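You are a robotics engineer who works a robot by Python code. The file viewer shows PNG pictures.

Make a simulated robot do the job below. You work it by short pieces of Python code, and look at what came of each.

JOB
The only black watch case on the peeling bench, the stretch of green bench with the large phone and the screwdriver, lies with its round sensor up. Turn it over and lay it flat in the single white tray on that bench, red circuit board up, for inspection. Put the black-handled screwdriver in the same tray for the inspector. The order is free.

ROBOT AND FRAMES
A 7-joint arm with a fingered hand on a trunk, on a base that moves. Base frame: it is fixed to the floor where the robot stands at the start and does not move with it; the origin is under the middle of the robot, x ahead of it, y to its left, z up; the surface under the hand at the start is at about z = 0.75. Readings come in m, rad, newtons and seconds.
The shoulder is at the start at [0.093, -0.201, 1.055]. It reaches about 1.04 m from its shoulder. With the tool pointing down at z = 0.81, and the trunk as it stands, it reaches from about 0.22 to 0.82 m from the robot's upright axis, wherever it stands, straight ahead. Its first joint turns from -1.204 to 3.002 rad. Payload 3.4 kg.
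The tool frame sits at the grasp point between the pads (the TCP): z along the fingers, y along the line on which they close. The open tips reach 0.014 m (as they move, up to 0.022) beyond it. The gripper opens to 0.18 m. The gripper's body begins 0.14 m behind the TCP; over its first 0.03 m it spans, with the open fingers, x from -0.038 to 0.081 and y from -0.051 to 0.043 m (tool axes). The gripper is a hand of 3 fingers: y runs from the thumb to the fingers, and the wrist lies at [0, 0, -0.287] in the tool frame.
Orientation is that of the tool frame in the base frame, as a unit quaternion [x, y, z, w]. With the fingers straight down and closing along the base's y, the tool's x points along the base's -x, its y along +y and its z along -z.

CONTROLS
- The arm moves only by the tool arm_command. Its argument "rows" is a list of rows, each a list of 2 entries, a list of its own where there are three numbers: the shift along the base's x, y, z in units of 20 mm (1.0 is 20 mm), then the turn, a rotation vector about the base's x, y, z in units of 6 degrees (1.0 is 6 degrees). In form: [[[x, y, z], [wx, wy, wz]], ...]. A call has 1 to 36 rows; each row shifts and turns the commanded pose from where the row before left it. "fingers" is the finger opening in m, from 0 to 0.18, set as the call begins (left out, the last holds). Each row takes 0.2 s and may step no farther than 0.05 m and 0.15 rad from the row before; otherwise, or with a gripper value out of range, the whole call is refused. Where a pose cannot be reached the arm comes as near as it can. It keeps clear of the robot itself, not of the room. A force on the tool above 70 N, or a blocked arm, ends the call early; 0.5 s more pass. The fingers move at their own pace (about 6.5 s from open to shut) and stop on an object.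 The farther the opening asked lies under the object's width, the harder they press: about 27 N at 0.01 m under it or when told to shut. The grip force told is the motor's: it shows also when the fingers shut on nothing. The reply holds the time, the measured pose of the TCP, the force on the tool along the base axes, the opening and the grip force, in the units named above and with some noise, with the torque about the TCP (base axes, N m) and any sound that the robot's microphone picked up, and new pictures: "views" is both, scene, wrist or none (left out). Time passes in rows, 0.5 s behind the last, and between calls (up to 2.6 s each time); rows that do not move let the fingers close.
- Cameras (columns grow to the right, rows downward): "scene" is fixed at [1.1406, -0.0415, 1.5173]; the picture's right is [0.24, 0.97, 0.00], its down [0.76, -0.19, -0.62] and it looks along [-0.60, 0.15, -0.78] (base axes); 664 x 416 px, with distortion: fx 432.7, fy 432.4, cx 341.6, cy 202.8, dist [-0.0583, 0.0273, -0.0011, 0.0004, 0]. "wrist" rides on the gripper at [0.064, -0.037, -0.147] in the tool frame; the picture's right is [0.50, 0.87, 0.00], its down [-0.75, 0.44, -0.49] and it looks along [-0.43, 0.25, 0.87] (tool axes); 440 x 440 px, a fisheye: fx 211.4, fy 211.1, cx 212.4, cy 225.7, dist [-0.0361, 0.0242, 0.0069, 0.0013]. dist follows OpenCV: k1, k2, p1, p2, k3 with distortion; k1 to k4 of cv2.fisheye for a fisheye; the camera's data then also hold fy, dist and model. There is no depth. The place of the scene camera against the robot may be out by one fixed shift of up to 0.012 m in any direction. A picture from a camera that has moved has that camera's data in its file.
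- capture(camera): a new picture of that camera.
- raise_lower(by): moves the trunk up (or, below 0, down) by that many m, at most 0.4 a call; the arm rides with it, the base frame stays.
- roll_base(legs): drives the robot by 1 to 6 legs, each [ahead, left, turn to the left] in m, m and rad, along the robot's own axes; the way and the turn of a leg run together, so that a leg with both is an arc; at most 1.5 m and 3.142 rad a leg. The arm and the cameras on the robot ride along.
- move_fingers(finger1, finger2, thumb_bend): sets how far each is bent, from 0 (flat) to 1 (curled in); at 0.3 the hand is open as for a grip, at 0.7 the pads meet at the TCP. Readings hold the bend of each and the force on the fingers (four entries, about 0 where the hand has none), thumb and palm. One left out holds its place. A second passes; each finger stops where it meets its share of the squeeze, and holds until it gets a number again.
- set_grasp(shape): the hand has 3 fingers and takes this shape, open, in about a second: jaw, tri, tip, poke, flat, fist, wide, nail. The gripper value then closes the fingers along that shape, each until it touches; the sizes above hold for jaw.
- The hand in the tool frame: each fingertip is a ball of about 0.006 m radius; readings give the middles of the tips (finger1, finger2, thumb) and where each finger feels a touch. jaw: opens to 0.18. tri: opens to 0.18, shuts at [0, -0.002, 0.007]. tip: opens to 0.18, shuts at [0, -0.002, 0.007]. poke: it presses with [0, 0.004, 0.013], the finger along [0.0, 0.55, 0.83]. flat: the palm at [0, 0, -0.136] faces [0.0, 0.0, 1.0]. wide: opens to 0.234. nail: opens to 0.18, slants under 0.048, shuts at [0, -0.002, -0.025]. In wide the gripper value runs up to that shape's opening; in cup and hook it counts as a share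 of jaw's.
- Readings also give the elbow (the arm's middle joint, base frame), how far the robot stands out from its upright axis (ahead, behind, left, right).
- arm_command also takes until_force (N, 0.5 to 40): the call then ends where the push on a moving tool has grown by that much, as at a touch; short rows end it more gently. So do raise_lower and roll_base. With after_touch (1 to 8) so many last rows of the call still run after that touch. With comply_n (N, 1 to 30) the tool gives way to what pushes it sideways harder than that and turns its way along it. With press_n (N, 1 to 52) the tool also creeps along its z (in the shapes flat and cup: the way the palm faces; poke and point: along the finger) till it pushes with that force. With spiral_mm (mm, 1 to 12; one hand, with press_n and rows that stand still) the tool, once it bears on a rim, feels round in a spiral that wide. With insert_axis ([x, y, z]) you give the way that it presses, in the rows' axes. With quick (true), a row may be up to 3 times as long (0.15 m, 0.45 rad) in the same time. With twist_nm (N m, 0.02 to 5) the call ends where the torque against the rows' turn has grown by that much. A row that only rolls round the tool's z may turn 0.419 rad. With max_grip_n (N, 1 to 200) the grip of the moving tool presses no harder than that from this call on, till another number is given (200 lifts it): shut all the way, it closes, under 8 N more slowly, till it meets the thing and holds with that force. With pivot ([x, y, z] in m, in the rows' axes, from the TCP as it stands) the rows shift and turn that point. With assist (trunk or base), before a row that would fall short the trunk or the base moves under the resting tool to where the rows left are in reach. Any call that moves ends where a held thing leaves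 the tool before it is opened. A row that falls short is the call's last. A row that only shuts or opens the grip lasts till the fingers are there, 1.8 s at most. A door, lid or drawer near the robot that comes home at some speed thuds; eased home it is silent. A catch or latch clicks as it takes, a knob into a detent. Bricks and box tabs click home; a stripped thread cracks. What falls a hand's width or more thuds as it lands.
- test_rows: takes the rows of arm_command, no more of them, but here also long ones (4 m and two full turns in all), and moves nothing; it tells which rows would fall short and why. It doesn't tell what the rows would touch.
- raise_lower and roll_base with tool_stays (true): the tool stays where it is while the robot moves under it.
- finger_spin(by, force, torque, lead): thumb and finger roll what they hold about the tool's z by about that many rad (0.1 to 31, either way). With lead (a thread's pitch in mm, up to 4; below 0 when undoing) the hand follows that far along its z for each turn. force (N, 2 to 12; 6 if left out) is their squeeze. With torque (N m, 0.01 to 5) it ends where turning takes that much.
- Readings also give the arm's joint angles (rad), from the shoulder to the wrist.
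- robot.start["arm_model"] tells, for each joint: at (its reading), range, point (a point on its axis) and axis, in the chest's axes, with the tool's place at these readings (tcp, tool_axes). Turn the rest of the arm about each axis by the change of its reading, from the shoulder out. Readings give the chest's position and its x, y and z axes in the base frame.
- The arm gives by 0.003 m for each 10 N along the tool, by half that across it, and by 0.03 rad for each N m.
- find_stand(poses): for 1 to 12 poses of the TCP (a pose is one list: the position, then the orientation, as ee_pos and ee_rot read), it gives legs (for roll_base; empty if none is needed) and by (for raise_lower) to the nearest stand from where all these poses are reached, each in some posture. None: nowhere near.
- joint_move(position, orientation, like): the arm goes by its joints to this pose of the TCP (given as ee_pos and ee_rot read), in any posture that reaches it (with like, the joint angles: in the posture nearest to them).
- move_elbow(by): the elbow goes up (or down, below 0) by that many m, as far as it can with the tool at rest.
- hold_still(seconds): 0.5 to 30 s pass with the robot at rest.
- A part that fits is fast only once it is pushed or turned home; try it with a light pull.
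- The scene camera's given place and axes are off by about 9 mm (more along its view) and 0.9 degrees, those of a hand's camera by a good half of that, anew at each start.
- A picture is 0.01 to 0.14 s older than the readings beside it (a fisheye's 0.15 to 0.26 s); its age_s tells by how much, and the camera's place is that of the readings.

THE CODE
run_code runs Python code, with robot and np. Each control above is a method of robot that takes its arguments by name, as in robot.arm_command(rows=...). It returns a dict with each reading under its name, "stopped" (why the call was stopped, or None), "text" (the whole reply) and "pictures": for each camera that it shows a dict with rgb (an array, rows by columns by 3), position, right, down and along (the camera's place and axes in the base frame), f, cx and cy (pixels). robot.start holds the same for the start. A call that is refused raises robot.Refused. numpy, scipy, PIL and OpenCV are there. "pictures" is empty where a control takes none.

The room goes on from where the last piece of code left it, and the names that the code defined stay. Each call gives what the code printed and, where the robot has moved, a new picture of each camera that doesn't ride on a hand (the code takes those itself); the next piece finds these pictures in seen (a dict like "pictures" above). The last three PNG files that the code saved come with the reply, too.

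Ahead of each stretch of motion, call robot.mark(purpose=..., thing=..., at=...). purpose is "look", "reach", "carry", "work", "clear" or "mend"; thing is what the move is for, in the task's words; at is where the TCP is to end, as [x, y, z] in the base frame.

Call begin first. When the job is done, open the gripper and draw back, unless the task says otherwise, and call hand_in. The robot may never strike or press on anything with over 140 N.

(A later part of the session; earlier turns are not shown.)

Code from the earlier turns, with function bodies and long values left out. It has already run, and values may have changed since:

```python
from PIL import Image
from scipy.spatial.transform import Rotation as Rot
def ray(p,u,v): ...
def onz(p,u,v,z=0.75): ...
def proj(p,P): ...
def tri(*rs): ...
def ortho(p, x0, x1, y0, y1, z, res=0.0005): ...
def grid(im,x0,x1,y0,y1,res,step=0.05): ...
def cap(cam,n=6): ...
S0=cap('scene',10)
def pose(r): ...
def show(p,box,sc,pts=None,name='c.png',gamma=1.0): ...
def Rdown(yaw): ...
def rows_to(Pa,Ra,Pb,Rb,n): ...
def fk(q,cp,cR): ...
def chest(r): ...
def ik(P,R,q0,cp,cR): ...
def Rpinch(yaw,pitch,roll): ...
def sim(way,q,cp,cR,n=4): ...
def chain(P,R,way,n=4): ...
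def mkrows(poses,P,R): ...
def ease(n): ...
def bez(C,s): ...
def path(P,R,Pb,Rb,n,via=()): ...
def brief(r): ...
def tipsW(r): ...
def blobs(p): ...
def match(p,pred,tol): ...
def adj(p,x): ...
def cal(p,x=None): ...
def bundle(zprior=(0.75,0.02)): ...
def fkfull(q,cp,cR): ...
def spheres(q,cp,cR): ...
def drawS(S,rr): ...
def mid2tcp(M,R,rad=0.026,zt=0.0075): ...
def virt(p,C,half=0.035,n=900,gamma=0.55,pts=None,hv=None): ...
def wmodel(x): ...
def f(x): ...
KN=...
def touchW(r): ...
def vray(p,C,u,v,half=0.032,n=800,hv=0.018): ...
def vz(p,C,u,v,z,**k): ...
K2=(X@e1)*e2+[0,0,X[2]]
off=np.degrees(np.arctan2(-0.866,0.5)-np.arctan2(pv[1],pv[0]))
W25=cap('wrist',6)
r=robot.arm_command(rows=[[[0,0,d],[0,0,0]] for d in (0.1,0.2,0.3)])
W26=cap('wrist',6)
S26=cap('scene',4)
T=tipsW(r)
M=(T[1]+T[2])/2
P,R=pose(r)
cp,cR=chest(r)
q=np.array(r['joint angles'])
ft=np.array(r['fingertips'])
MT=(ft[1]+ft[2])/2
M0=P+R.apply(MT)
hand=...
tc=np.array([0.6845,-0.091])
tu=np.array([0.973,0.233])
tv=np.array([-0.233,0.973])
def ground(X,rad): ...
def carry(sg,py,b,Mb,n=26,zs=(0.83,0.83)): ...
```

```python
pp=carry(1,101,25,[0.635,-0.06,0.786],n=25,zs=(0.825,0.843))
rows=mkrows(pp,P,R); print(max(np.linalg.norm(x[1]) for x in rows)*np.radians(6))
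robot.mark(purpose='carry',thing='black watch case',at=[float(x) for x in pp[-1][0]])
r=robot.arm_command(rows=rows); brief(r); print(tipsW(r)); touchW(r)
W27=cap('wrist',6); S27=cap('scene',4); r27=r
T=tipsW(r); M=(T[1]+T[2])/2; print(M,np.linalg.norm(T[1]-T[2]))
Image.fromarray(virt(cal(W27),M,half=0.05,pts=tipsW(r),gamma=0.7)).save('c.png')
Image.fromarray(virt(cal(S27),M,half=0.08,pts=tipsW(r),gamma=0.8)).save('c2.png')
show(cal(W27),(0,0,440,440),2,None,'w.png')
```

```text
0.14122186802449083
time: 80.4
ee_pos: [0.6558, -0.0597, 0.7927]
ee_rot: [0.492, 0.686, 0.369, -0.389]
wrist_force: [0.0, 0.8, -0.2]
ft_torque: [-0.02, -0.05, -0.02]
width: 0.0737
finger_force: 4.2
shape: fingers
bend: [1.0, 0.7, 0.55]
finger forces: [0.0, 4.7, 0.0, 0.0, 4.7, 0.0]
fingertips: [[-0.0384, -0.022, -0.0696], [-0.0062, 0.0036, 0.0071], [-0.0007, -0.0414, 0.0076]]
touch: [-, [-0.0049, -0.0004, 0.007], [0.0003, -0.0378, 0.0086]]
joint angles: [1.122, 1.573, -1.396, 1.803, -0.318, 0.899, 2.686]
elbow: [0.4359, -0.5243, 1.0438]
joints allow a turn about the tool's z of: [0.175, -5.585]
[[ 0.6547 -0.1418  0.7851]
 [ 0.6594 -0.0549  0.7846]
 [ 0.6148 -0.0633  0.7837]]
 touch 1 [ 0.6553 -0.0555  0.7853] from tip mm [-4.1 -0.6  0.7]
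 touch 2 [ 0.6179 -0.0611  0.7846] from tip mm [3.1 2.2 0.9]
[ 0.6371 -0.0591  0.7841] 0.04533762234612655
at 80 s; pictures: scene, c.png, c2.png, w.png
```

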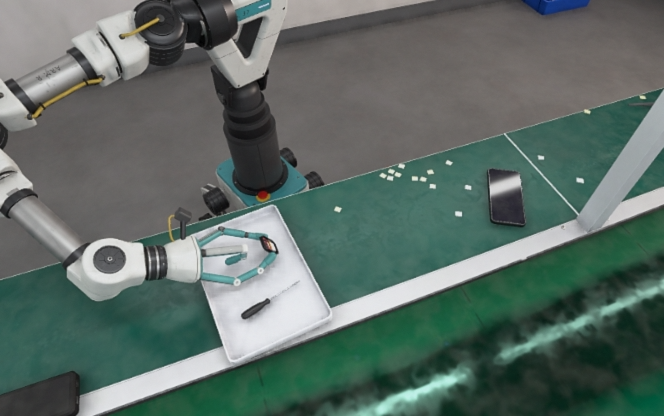

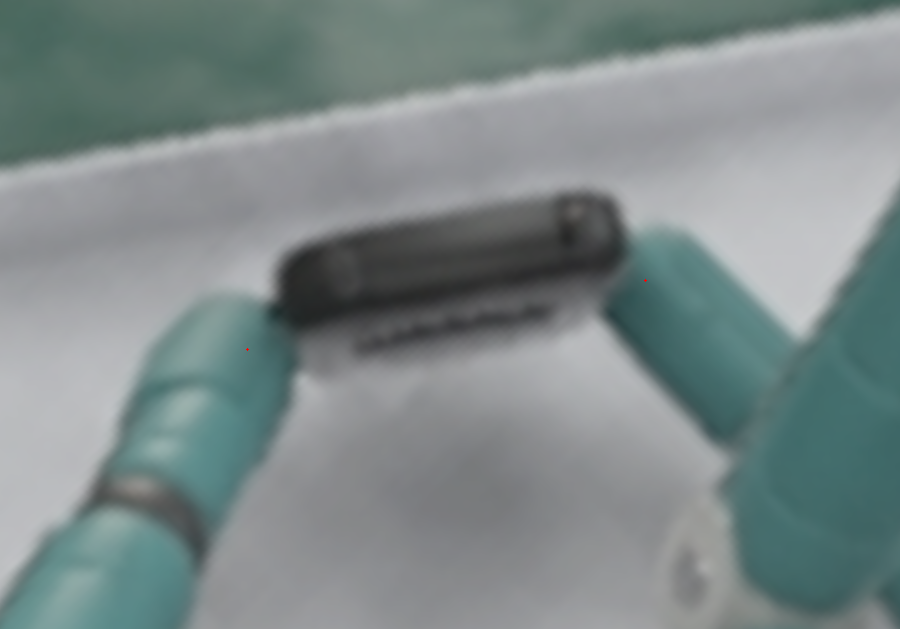

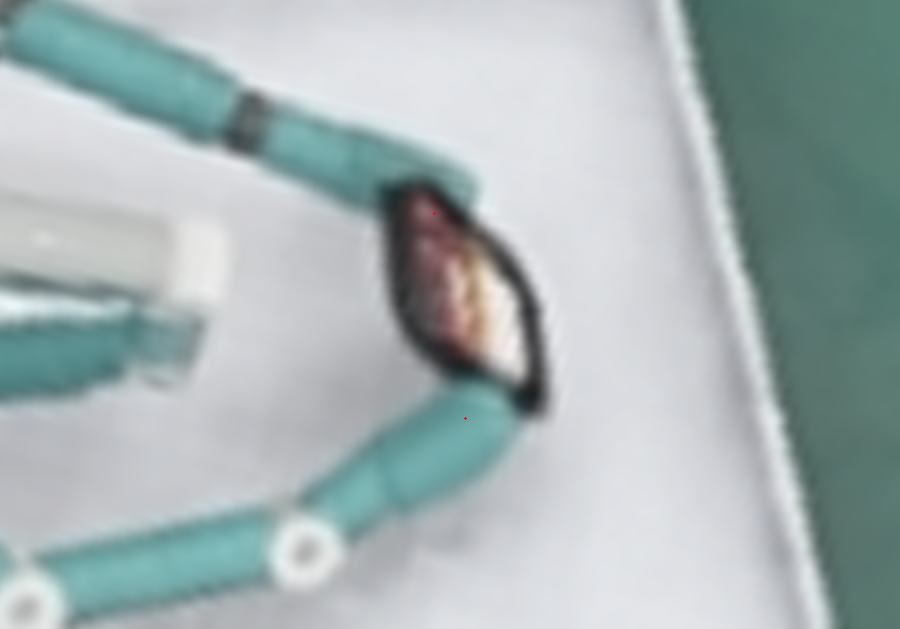

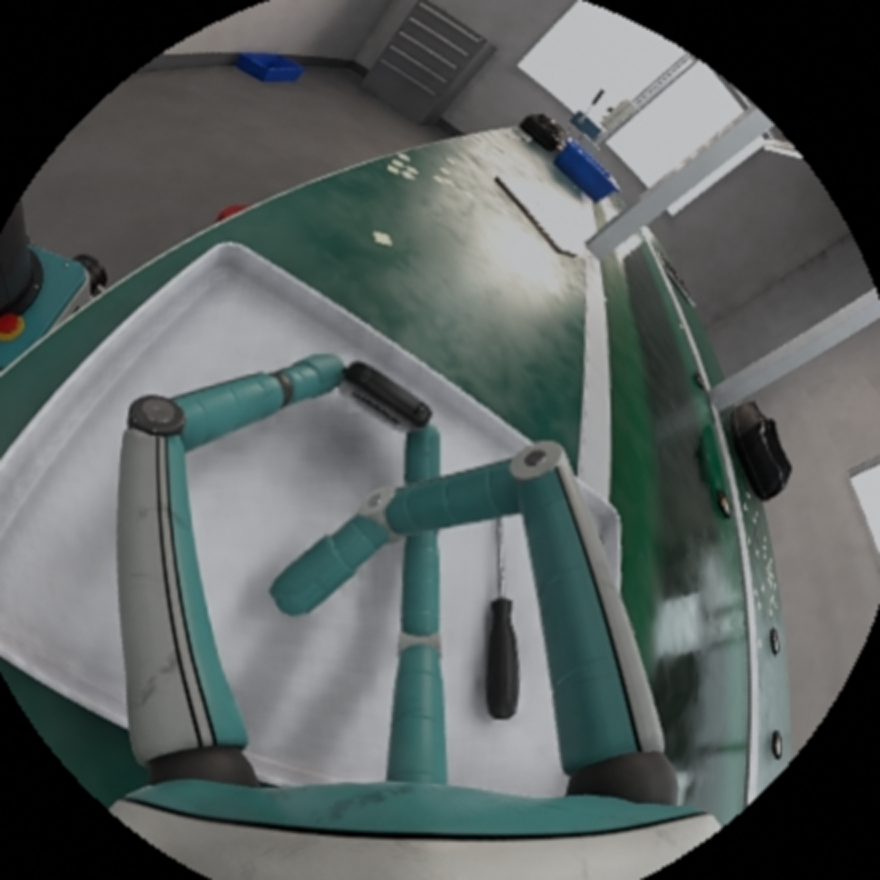

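```python
P,R=pose(r); M0=P+R.apply(MT); hh=np.array([np.cos(np.radians(101)),np.sin(np.radians(101)),0]); ax=np.cross([0,0,1],hh)
pp=[]
for back,z,db in [(0.0005,0.781,0),(0.0015,0.778,0.3),(0.003,0.7755,0.7),(0.0055,0.7735,1.2),(0.008,0.7715,1.8),(0.0105,0.7695,2.4),(0.0125,0.7675,3),(0.014,0.766,3.5),(0.015,0.7645,4)]:
    Ri=Rot.from_rotvec(ax*np.radians(db))*R; Mi=M0-back*hh; Mi[2]=z; pp.append((Mi-Ri.apply(MT),Ri))
print(pp[-1][1].apply([0,0,1]),{k:round(1000*float((pp[-1][0]+pp[-1][1].apply(v))[2]-0.755),1) for k,(v,rad) in hand.items()})
robot.mark(purpose='carry',thing='black watch case',at=[float(x) for x in pp[-1][0]])
r=robot.arm_command(rows=mkrows(pp,P,R),until_force=4); brief(r); print(tipsW(r)); touchW(r)
W28=cap('wrist',6); S28=cap('scene',4); r28=r
T=tipsW(r); M=(T[1]+T[2])/2; print(M,np.linalg.norm(T[1]-T[2]))
Image.fromarray(virt(cal(W28),M,half=0.05,pts=tipsW(r),gamma=0.7)).save('c.png')
Image.fromarray(virt(cal(S28),M,half=0.08,pts=tipsW(r),gamma=0.8)).save('c2.png')
```

```text
[-0.1645  0.8576 -0.4872] {'f2': 9.9, 'th': 9.1, 'kn1': 78.5, 'tip1': 16.4, 'kn2': 14.1, 'knT': 46.5, 'dT': 25.2, 'cam': 148.0, 'body': 91.4, 'watch': 9.5}
time: 82.8
ee_pos: [0.6577, -0.074, 0.7734]
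ee_rot: [0.502, 0.701, 0.349, -0.367]
wrist_force: [0.1, 1.0, 1.5]
ft_torque: [-0.03, 0.01, 0.01]
width: 0.0737
finger_force: 5.6
shape: fingers
bend: [1.0, 0.7, 0.55]
finger forces: [0.0, 6.1, 0.0, 0.0, 4.8, 0.0]
fingertips: [[-0.0384, -0.022, -0.0696], [-0.004, 0.0049, 0.0071], [-0.0007, -0.0414, 0.0076]]
touch: [-, [-0.0029, -0.0001, 0.0071], [-0.001, -0.0377, 0.0082]]
joint angles: [1.115, 1.576, -1.391, 1.778, -0.393, 0.902, 2.723]
elbow: [0.4343, -0.5277, 1.0424]
joints allow a turn about the tool's z of: [0.175, -5.585]
[[ 0.6567 -0.1564  0.7714]
 [ 0.6621 -0.0685  0.7671]
 [ 0.6169 -0.0782  0.7641]]
 touch 1 [ 0.6571 -0.0692  0.7674] from tip mm [-5.  -0.8  0.3]
 touch 2 [ 0.6204 -0.0769  0.764 ] from tip mm [ 3.5  1.3 -0.1]
[ 0.6395 -0.0734  0.7656] 0.04642014648835135
at 83 s; pictures: scene, c.png, c2.png
```

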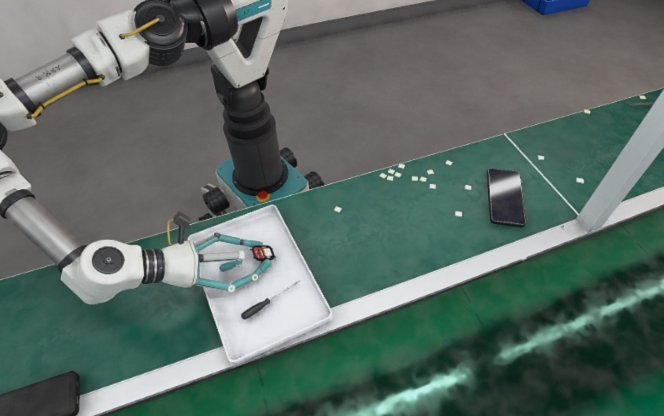

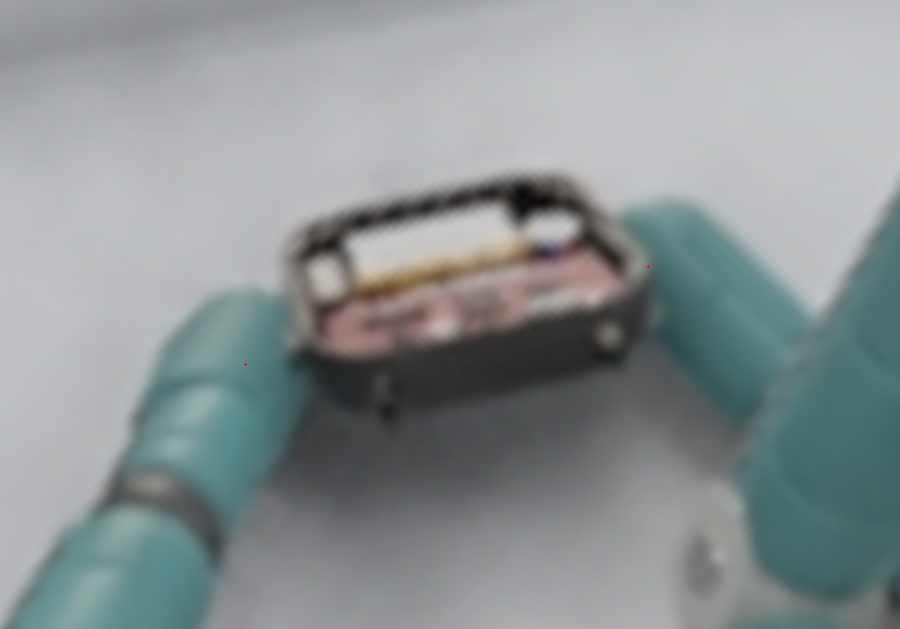

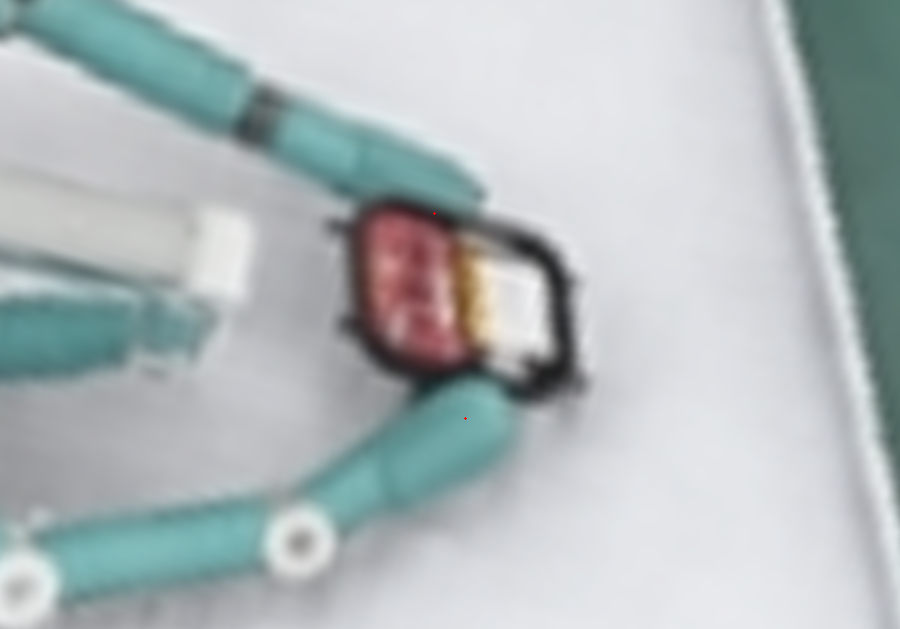

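```python
d=(-0.0005*hh+[0,0,-0.0011])/0.02
r=robot.arm_command(rows=[[[float(x) for x in d],[0,0,0]]]*4,until_force=2.0); brief(r); print(tipsW(r)); touchW(r)
S29=cap('scene',2)
robot.mark(purpose='clear',thing='black watch case',at=[0.64,-0.13,0.92])
r=robot.move_fingers(thumb_bend=0.505); brief(r); print(tipsW(r)); touchW(r)
W30=cap('wrist',4); S30=cap('scene',4)
Image.fromarray(virt(cal(W30),M,half=0.05,pts=tipsW(r),gamma=0.7)).save('c.png')
Image.fromarray(np.hstack([virt(cal(s_),M,half=0.06,gamma=0.8,n=600) for s_ in (S29,S30)])).save('c2.png')
```

```text
time: 84.3
ee_pos: [0.6581, -0.0745, 0.7724]
ee_rot: [0.502, 0.702, 0.349, -0.366]
wrist_force: [-1.9, 0.2, 5.2]
ft_torque: [-0.1, -0.07, -0.04]
width: 0.073
finger_force: 5.3
shape: fingers
bend: [1.0, 0.7, 0.54]
finger forces: [0.0, 7.5, 0.0, 0.1, 2.6, 0.0]
fingertips: [[-0.0384, -0.022, -0.0696], [-0.0041, 0.0064, 0.0083], [-0.0004, -0.0416, 0.0064]]
touch: [-, [-0.0329, 0.0182, -0.0172], [0.0, -0.0356, 0.0069]]
joint angles: [1.112, 1.578, -1.391, 1.778, -0.393, 0.901, 2.719]
elbow: [0.4339, -0.5273, 1.0416]
joints allow a turn about the tool's z of: [0.175, -5.585]
stopped in row 4: the force on the tool changed by as much as was asked; the commanded pose now lies on the row's line, as far along as the tool got
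[[ 0.6571 -0.157   0.7706]
 [ 0.6638 -0.0676  0.7656]
 [ 0.6172 -0.0797  0.7638]]
 touch 1 [ 0.6859 -0.0994  0.7546] from tip mm [ 22.1 -31.8 -11. ]
 touch 2 [ 0.6228 -0.0776  0.7647] from tip mm [5.6 2.1 0.8]
time: 85.4
ee_pos: [0.658, -0.075, 0.7715]
ee_rot: [0.502, 0.702, 0.348, -0.366]
wrist_force: [-0.3, -1.2, 2.8]
mean force: [-1.02, -0.13, 3.25]
ft_torque: [-0.08, -0.1, -0.05]
width: 0.0757
finger_force: 1.1
shape: fingers
bend: [1.0, 0.7, 0.5]
finger forces: [0.0, 2.5, 0.1, 0.0, 0.0, 0.0]
fingertips: [[-0.0384, -0.022, -0.0696], [-0.0014, 0.0059, 0.0058], [-0.0009, -0.0513, 0.0072]]
touch: [-, [-0.0323, 0.0191, -0.0164], -]
joint angles: [1.112, 1.576, -1.391, 1.778, -0.391, 0.901, 2.719]
elbow: [0.4331, -0.5279, 1.0411]
[[ 0.6571 -0.1575  0.7698]
 [ 0.663  -0.0692  0.7682]
 [ 0.6078 -0.0823  0.761 ]]
 touch 1 [ 0.6864 -0.0987  0.754 ] from tip mm [ 23.4 -29.6 -14.2]
at 85 s; pictures: scene, c.png, c2.png
```

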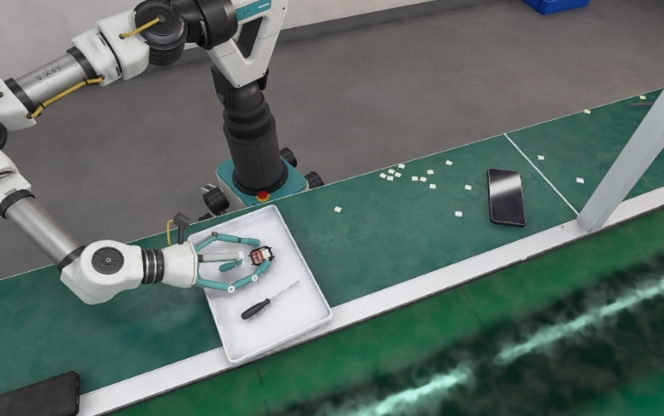

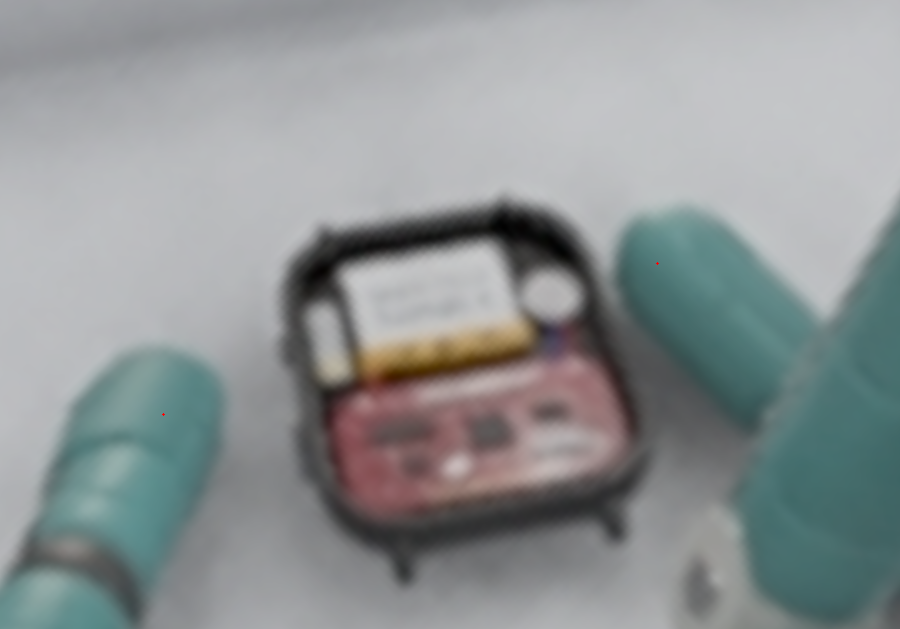

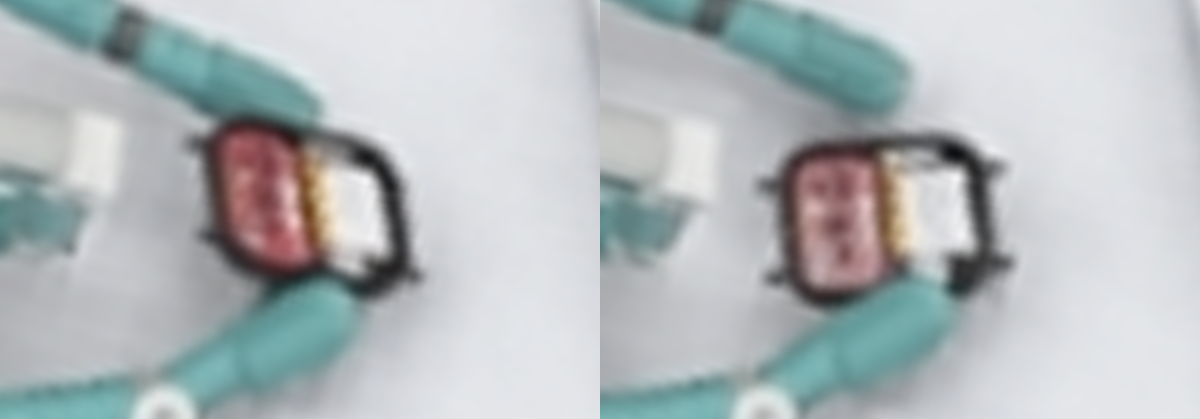

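```python
robot.mark(purpose='clear',thing='black watch case',at=[0.62,-0.19,0.95])
r=robot.arm_command(rows=[[[0.08,0,0.2],[0,0,0]],[[0.06,-0.05,0.5],[0,0,0]],[[0,-0.25,0.8],[0,0,0]]]); print(r['stopped'],r['finger forces'])
P,R=pose(r)
rows=mkrows(path(P,R,[0.62,-0.19,0.95],Rpinch(92,38,off+165),24,via=[P+[0,-0.02,0.10]]),P,R)
print(robot.test_rows(rows=rows)['text'])
r=robot.arm_command(rows=rows,fingers=0.18); brief(r)
W31=cap('wrist',4); S31=cap('scene',6)
Image.fromarray(np.vstack([grid(ortho(cal(p),0.42,0.88,-0.3,0.58,0.755,0.0008),0.42,0.88,-0.3,0.58,0.0008,0.1) for p in (S0,S31)])).save('o.png')
show(cal(W31),(0,0,440,440),2,None,'w.png')
show(S31,(225,230,315,330),10,None,'c.png')
```

```text
None [0.0, 0.0, 0.0, 0.0, 0.0, 0.1]
every row is in reach
fingertips at the last pose, as now bent (base frame): [[0.618, -0.271, 0.958], [0.628, -0.183, 0.945], [0.573, -0.197, 0.93]]
time: 91.7
ee_pos: [0.6207, -0.1906, 0.9504]
ee_rot: [0.483, 0.757, 0.363, -0.249]
wrist_force: [0.0, -0.2, 0.3]
ft_torque: [-0.03, -0.03, 0.01]
width: 0.1793
finger_force: 0.1
shape: nail
bend: [0.3, 0.3, 0.3]
finger forces: [0.1, 0.0, 0.0, 0.0, 0.0, 0.1]
fingertips: [[0.0829, 0.0489, 0.006], [-0.0829, 0.0474, 0.008], [0.0003, -0.0951, 0.007]]
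joint angles: [1.288, 2.012, -1.19, 1.937, -0.483, 1.148, 2.841]
elbow: [0.3031, -0.571, 1.1363]
joints allow a turn about the tool's z of: [1.047, -6.283]
at 92 s; pictures: scene, o.png, w.png, c.png
```

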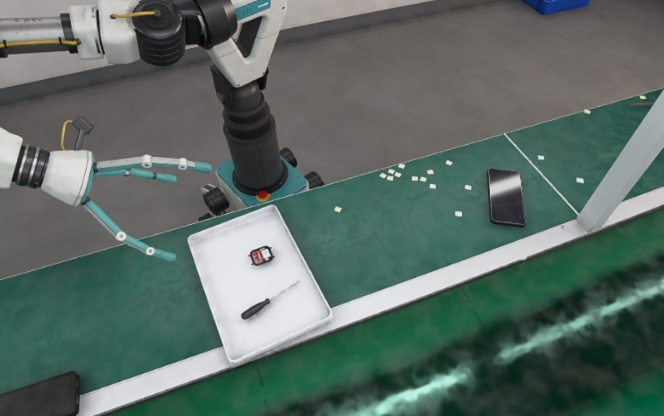

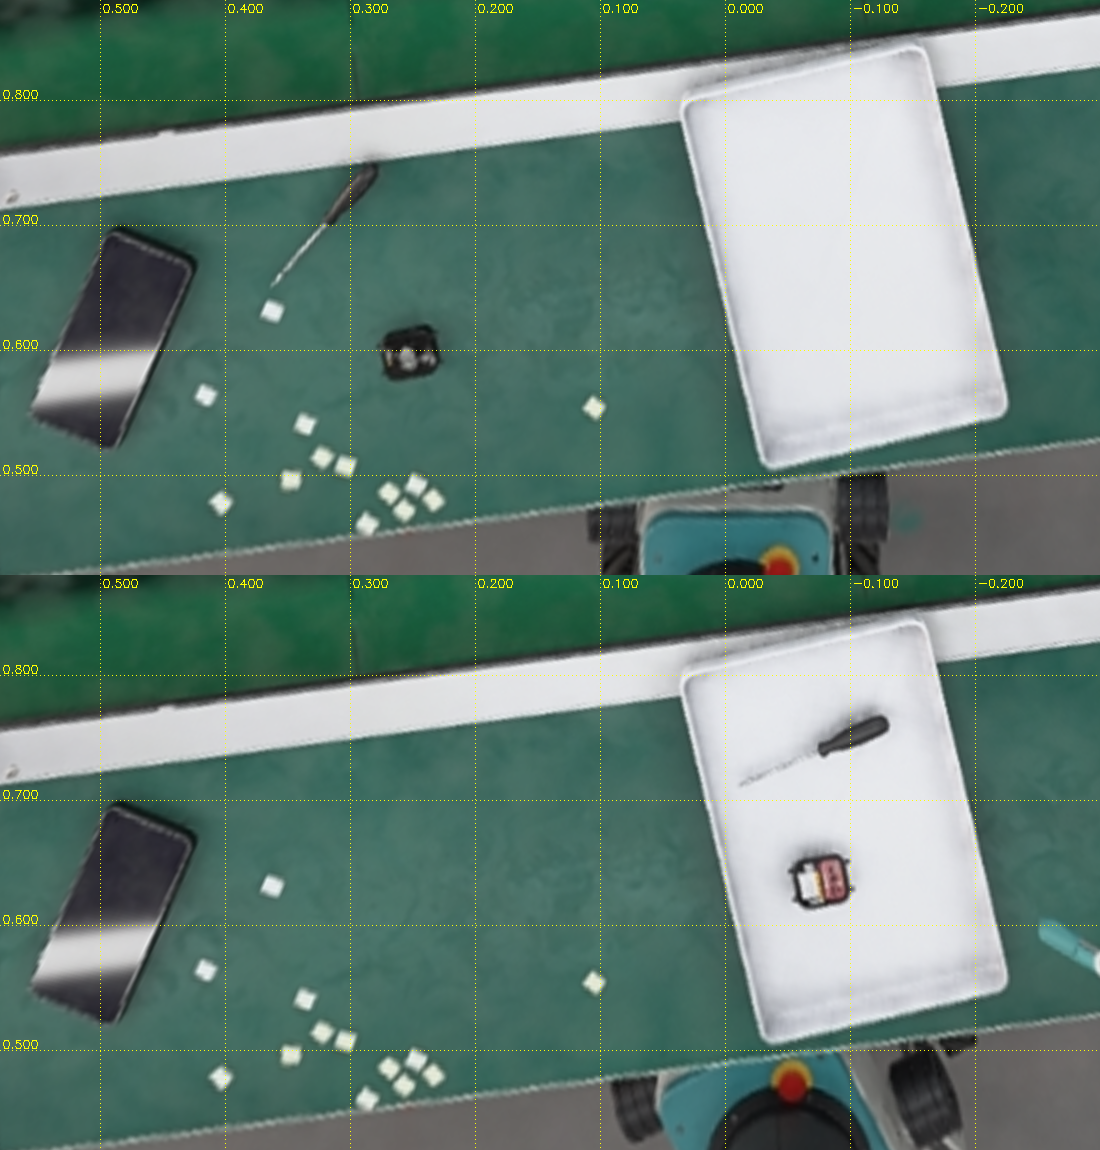

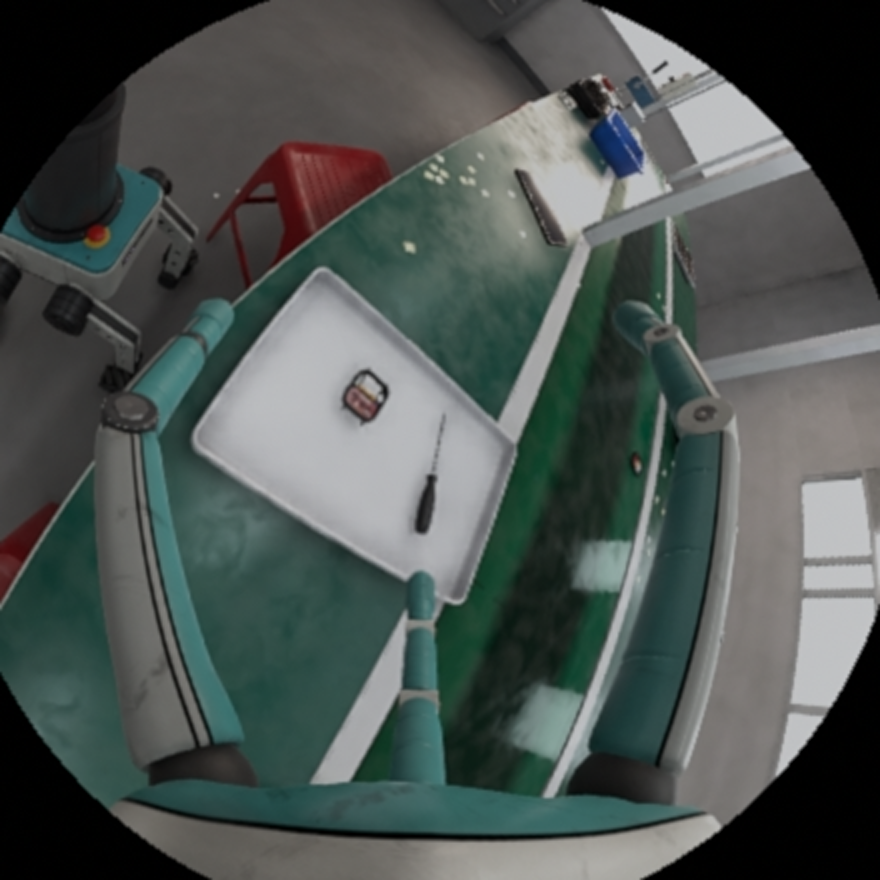

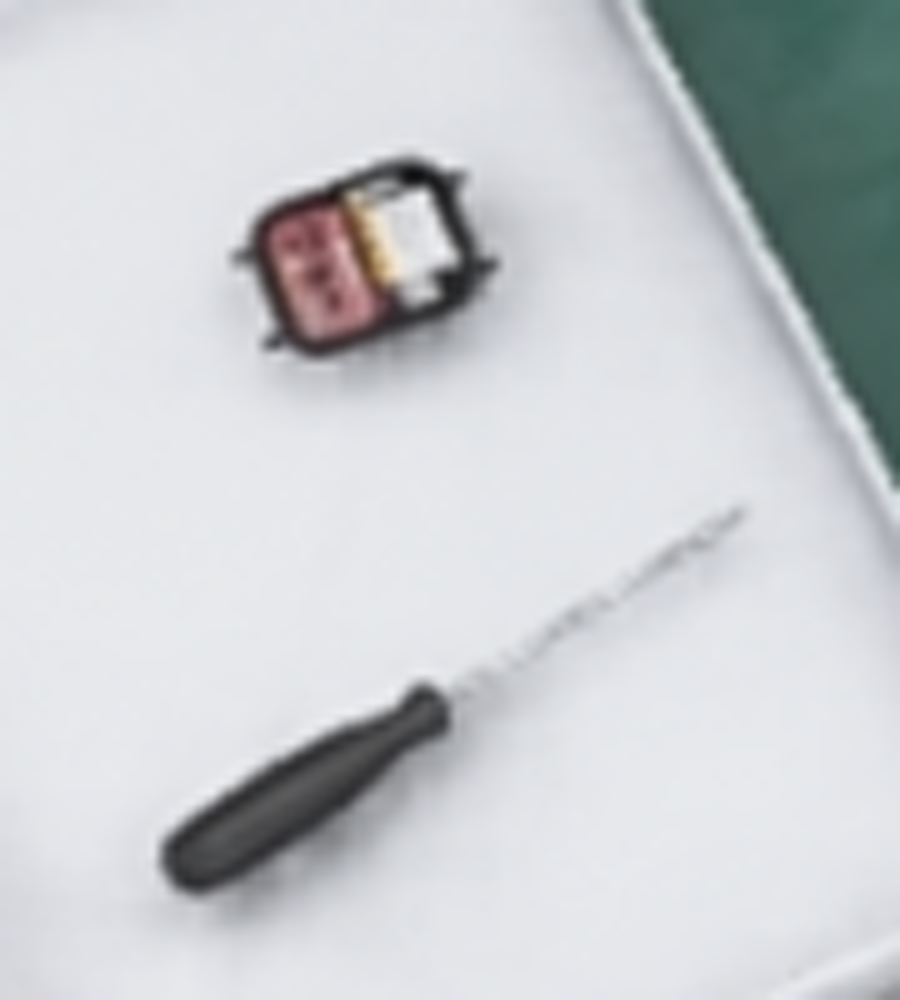

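Request:
hand_in()

```text
Handed in.
```

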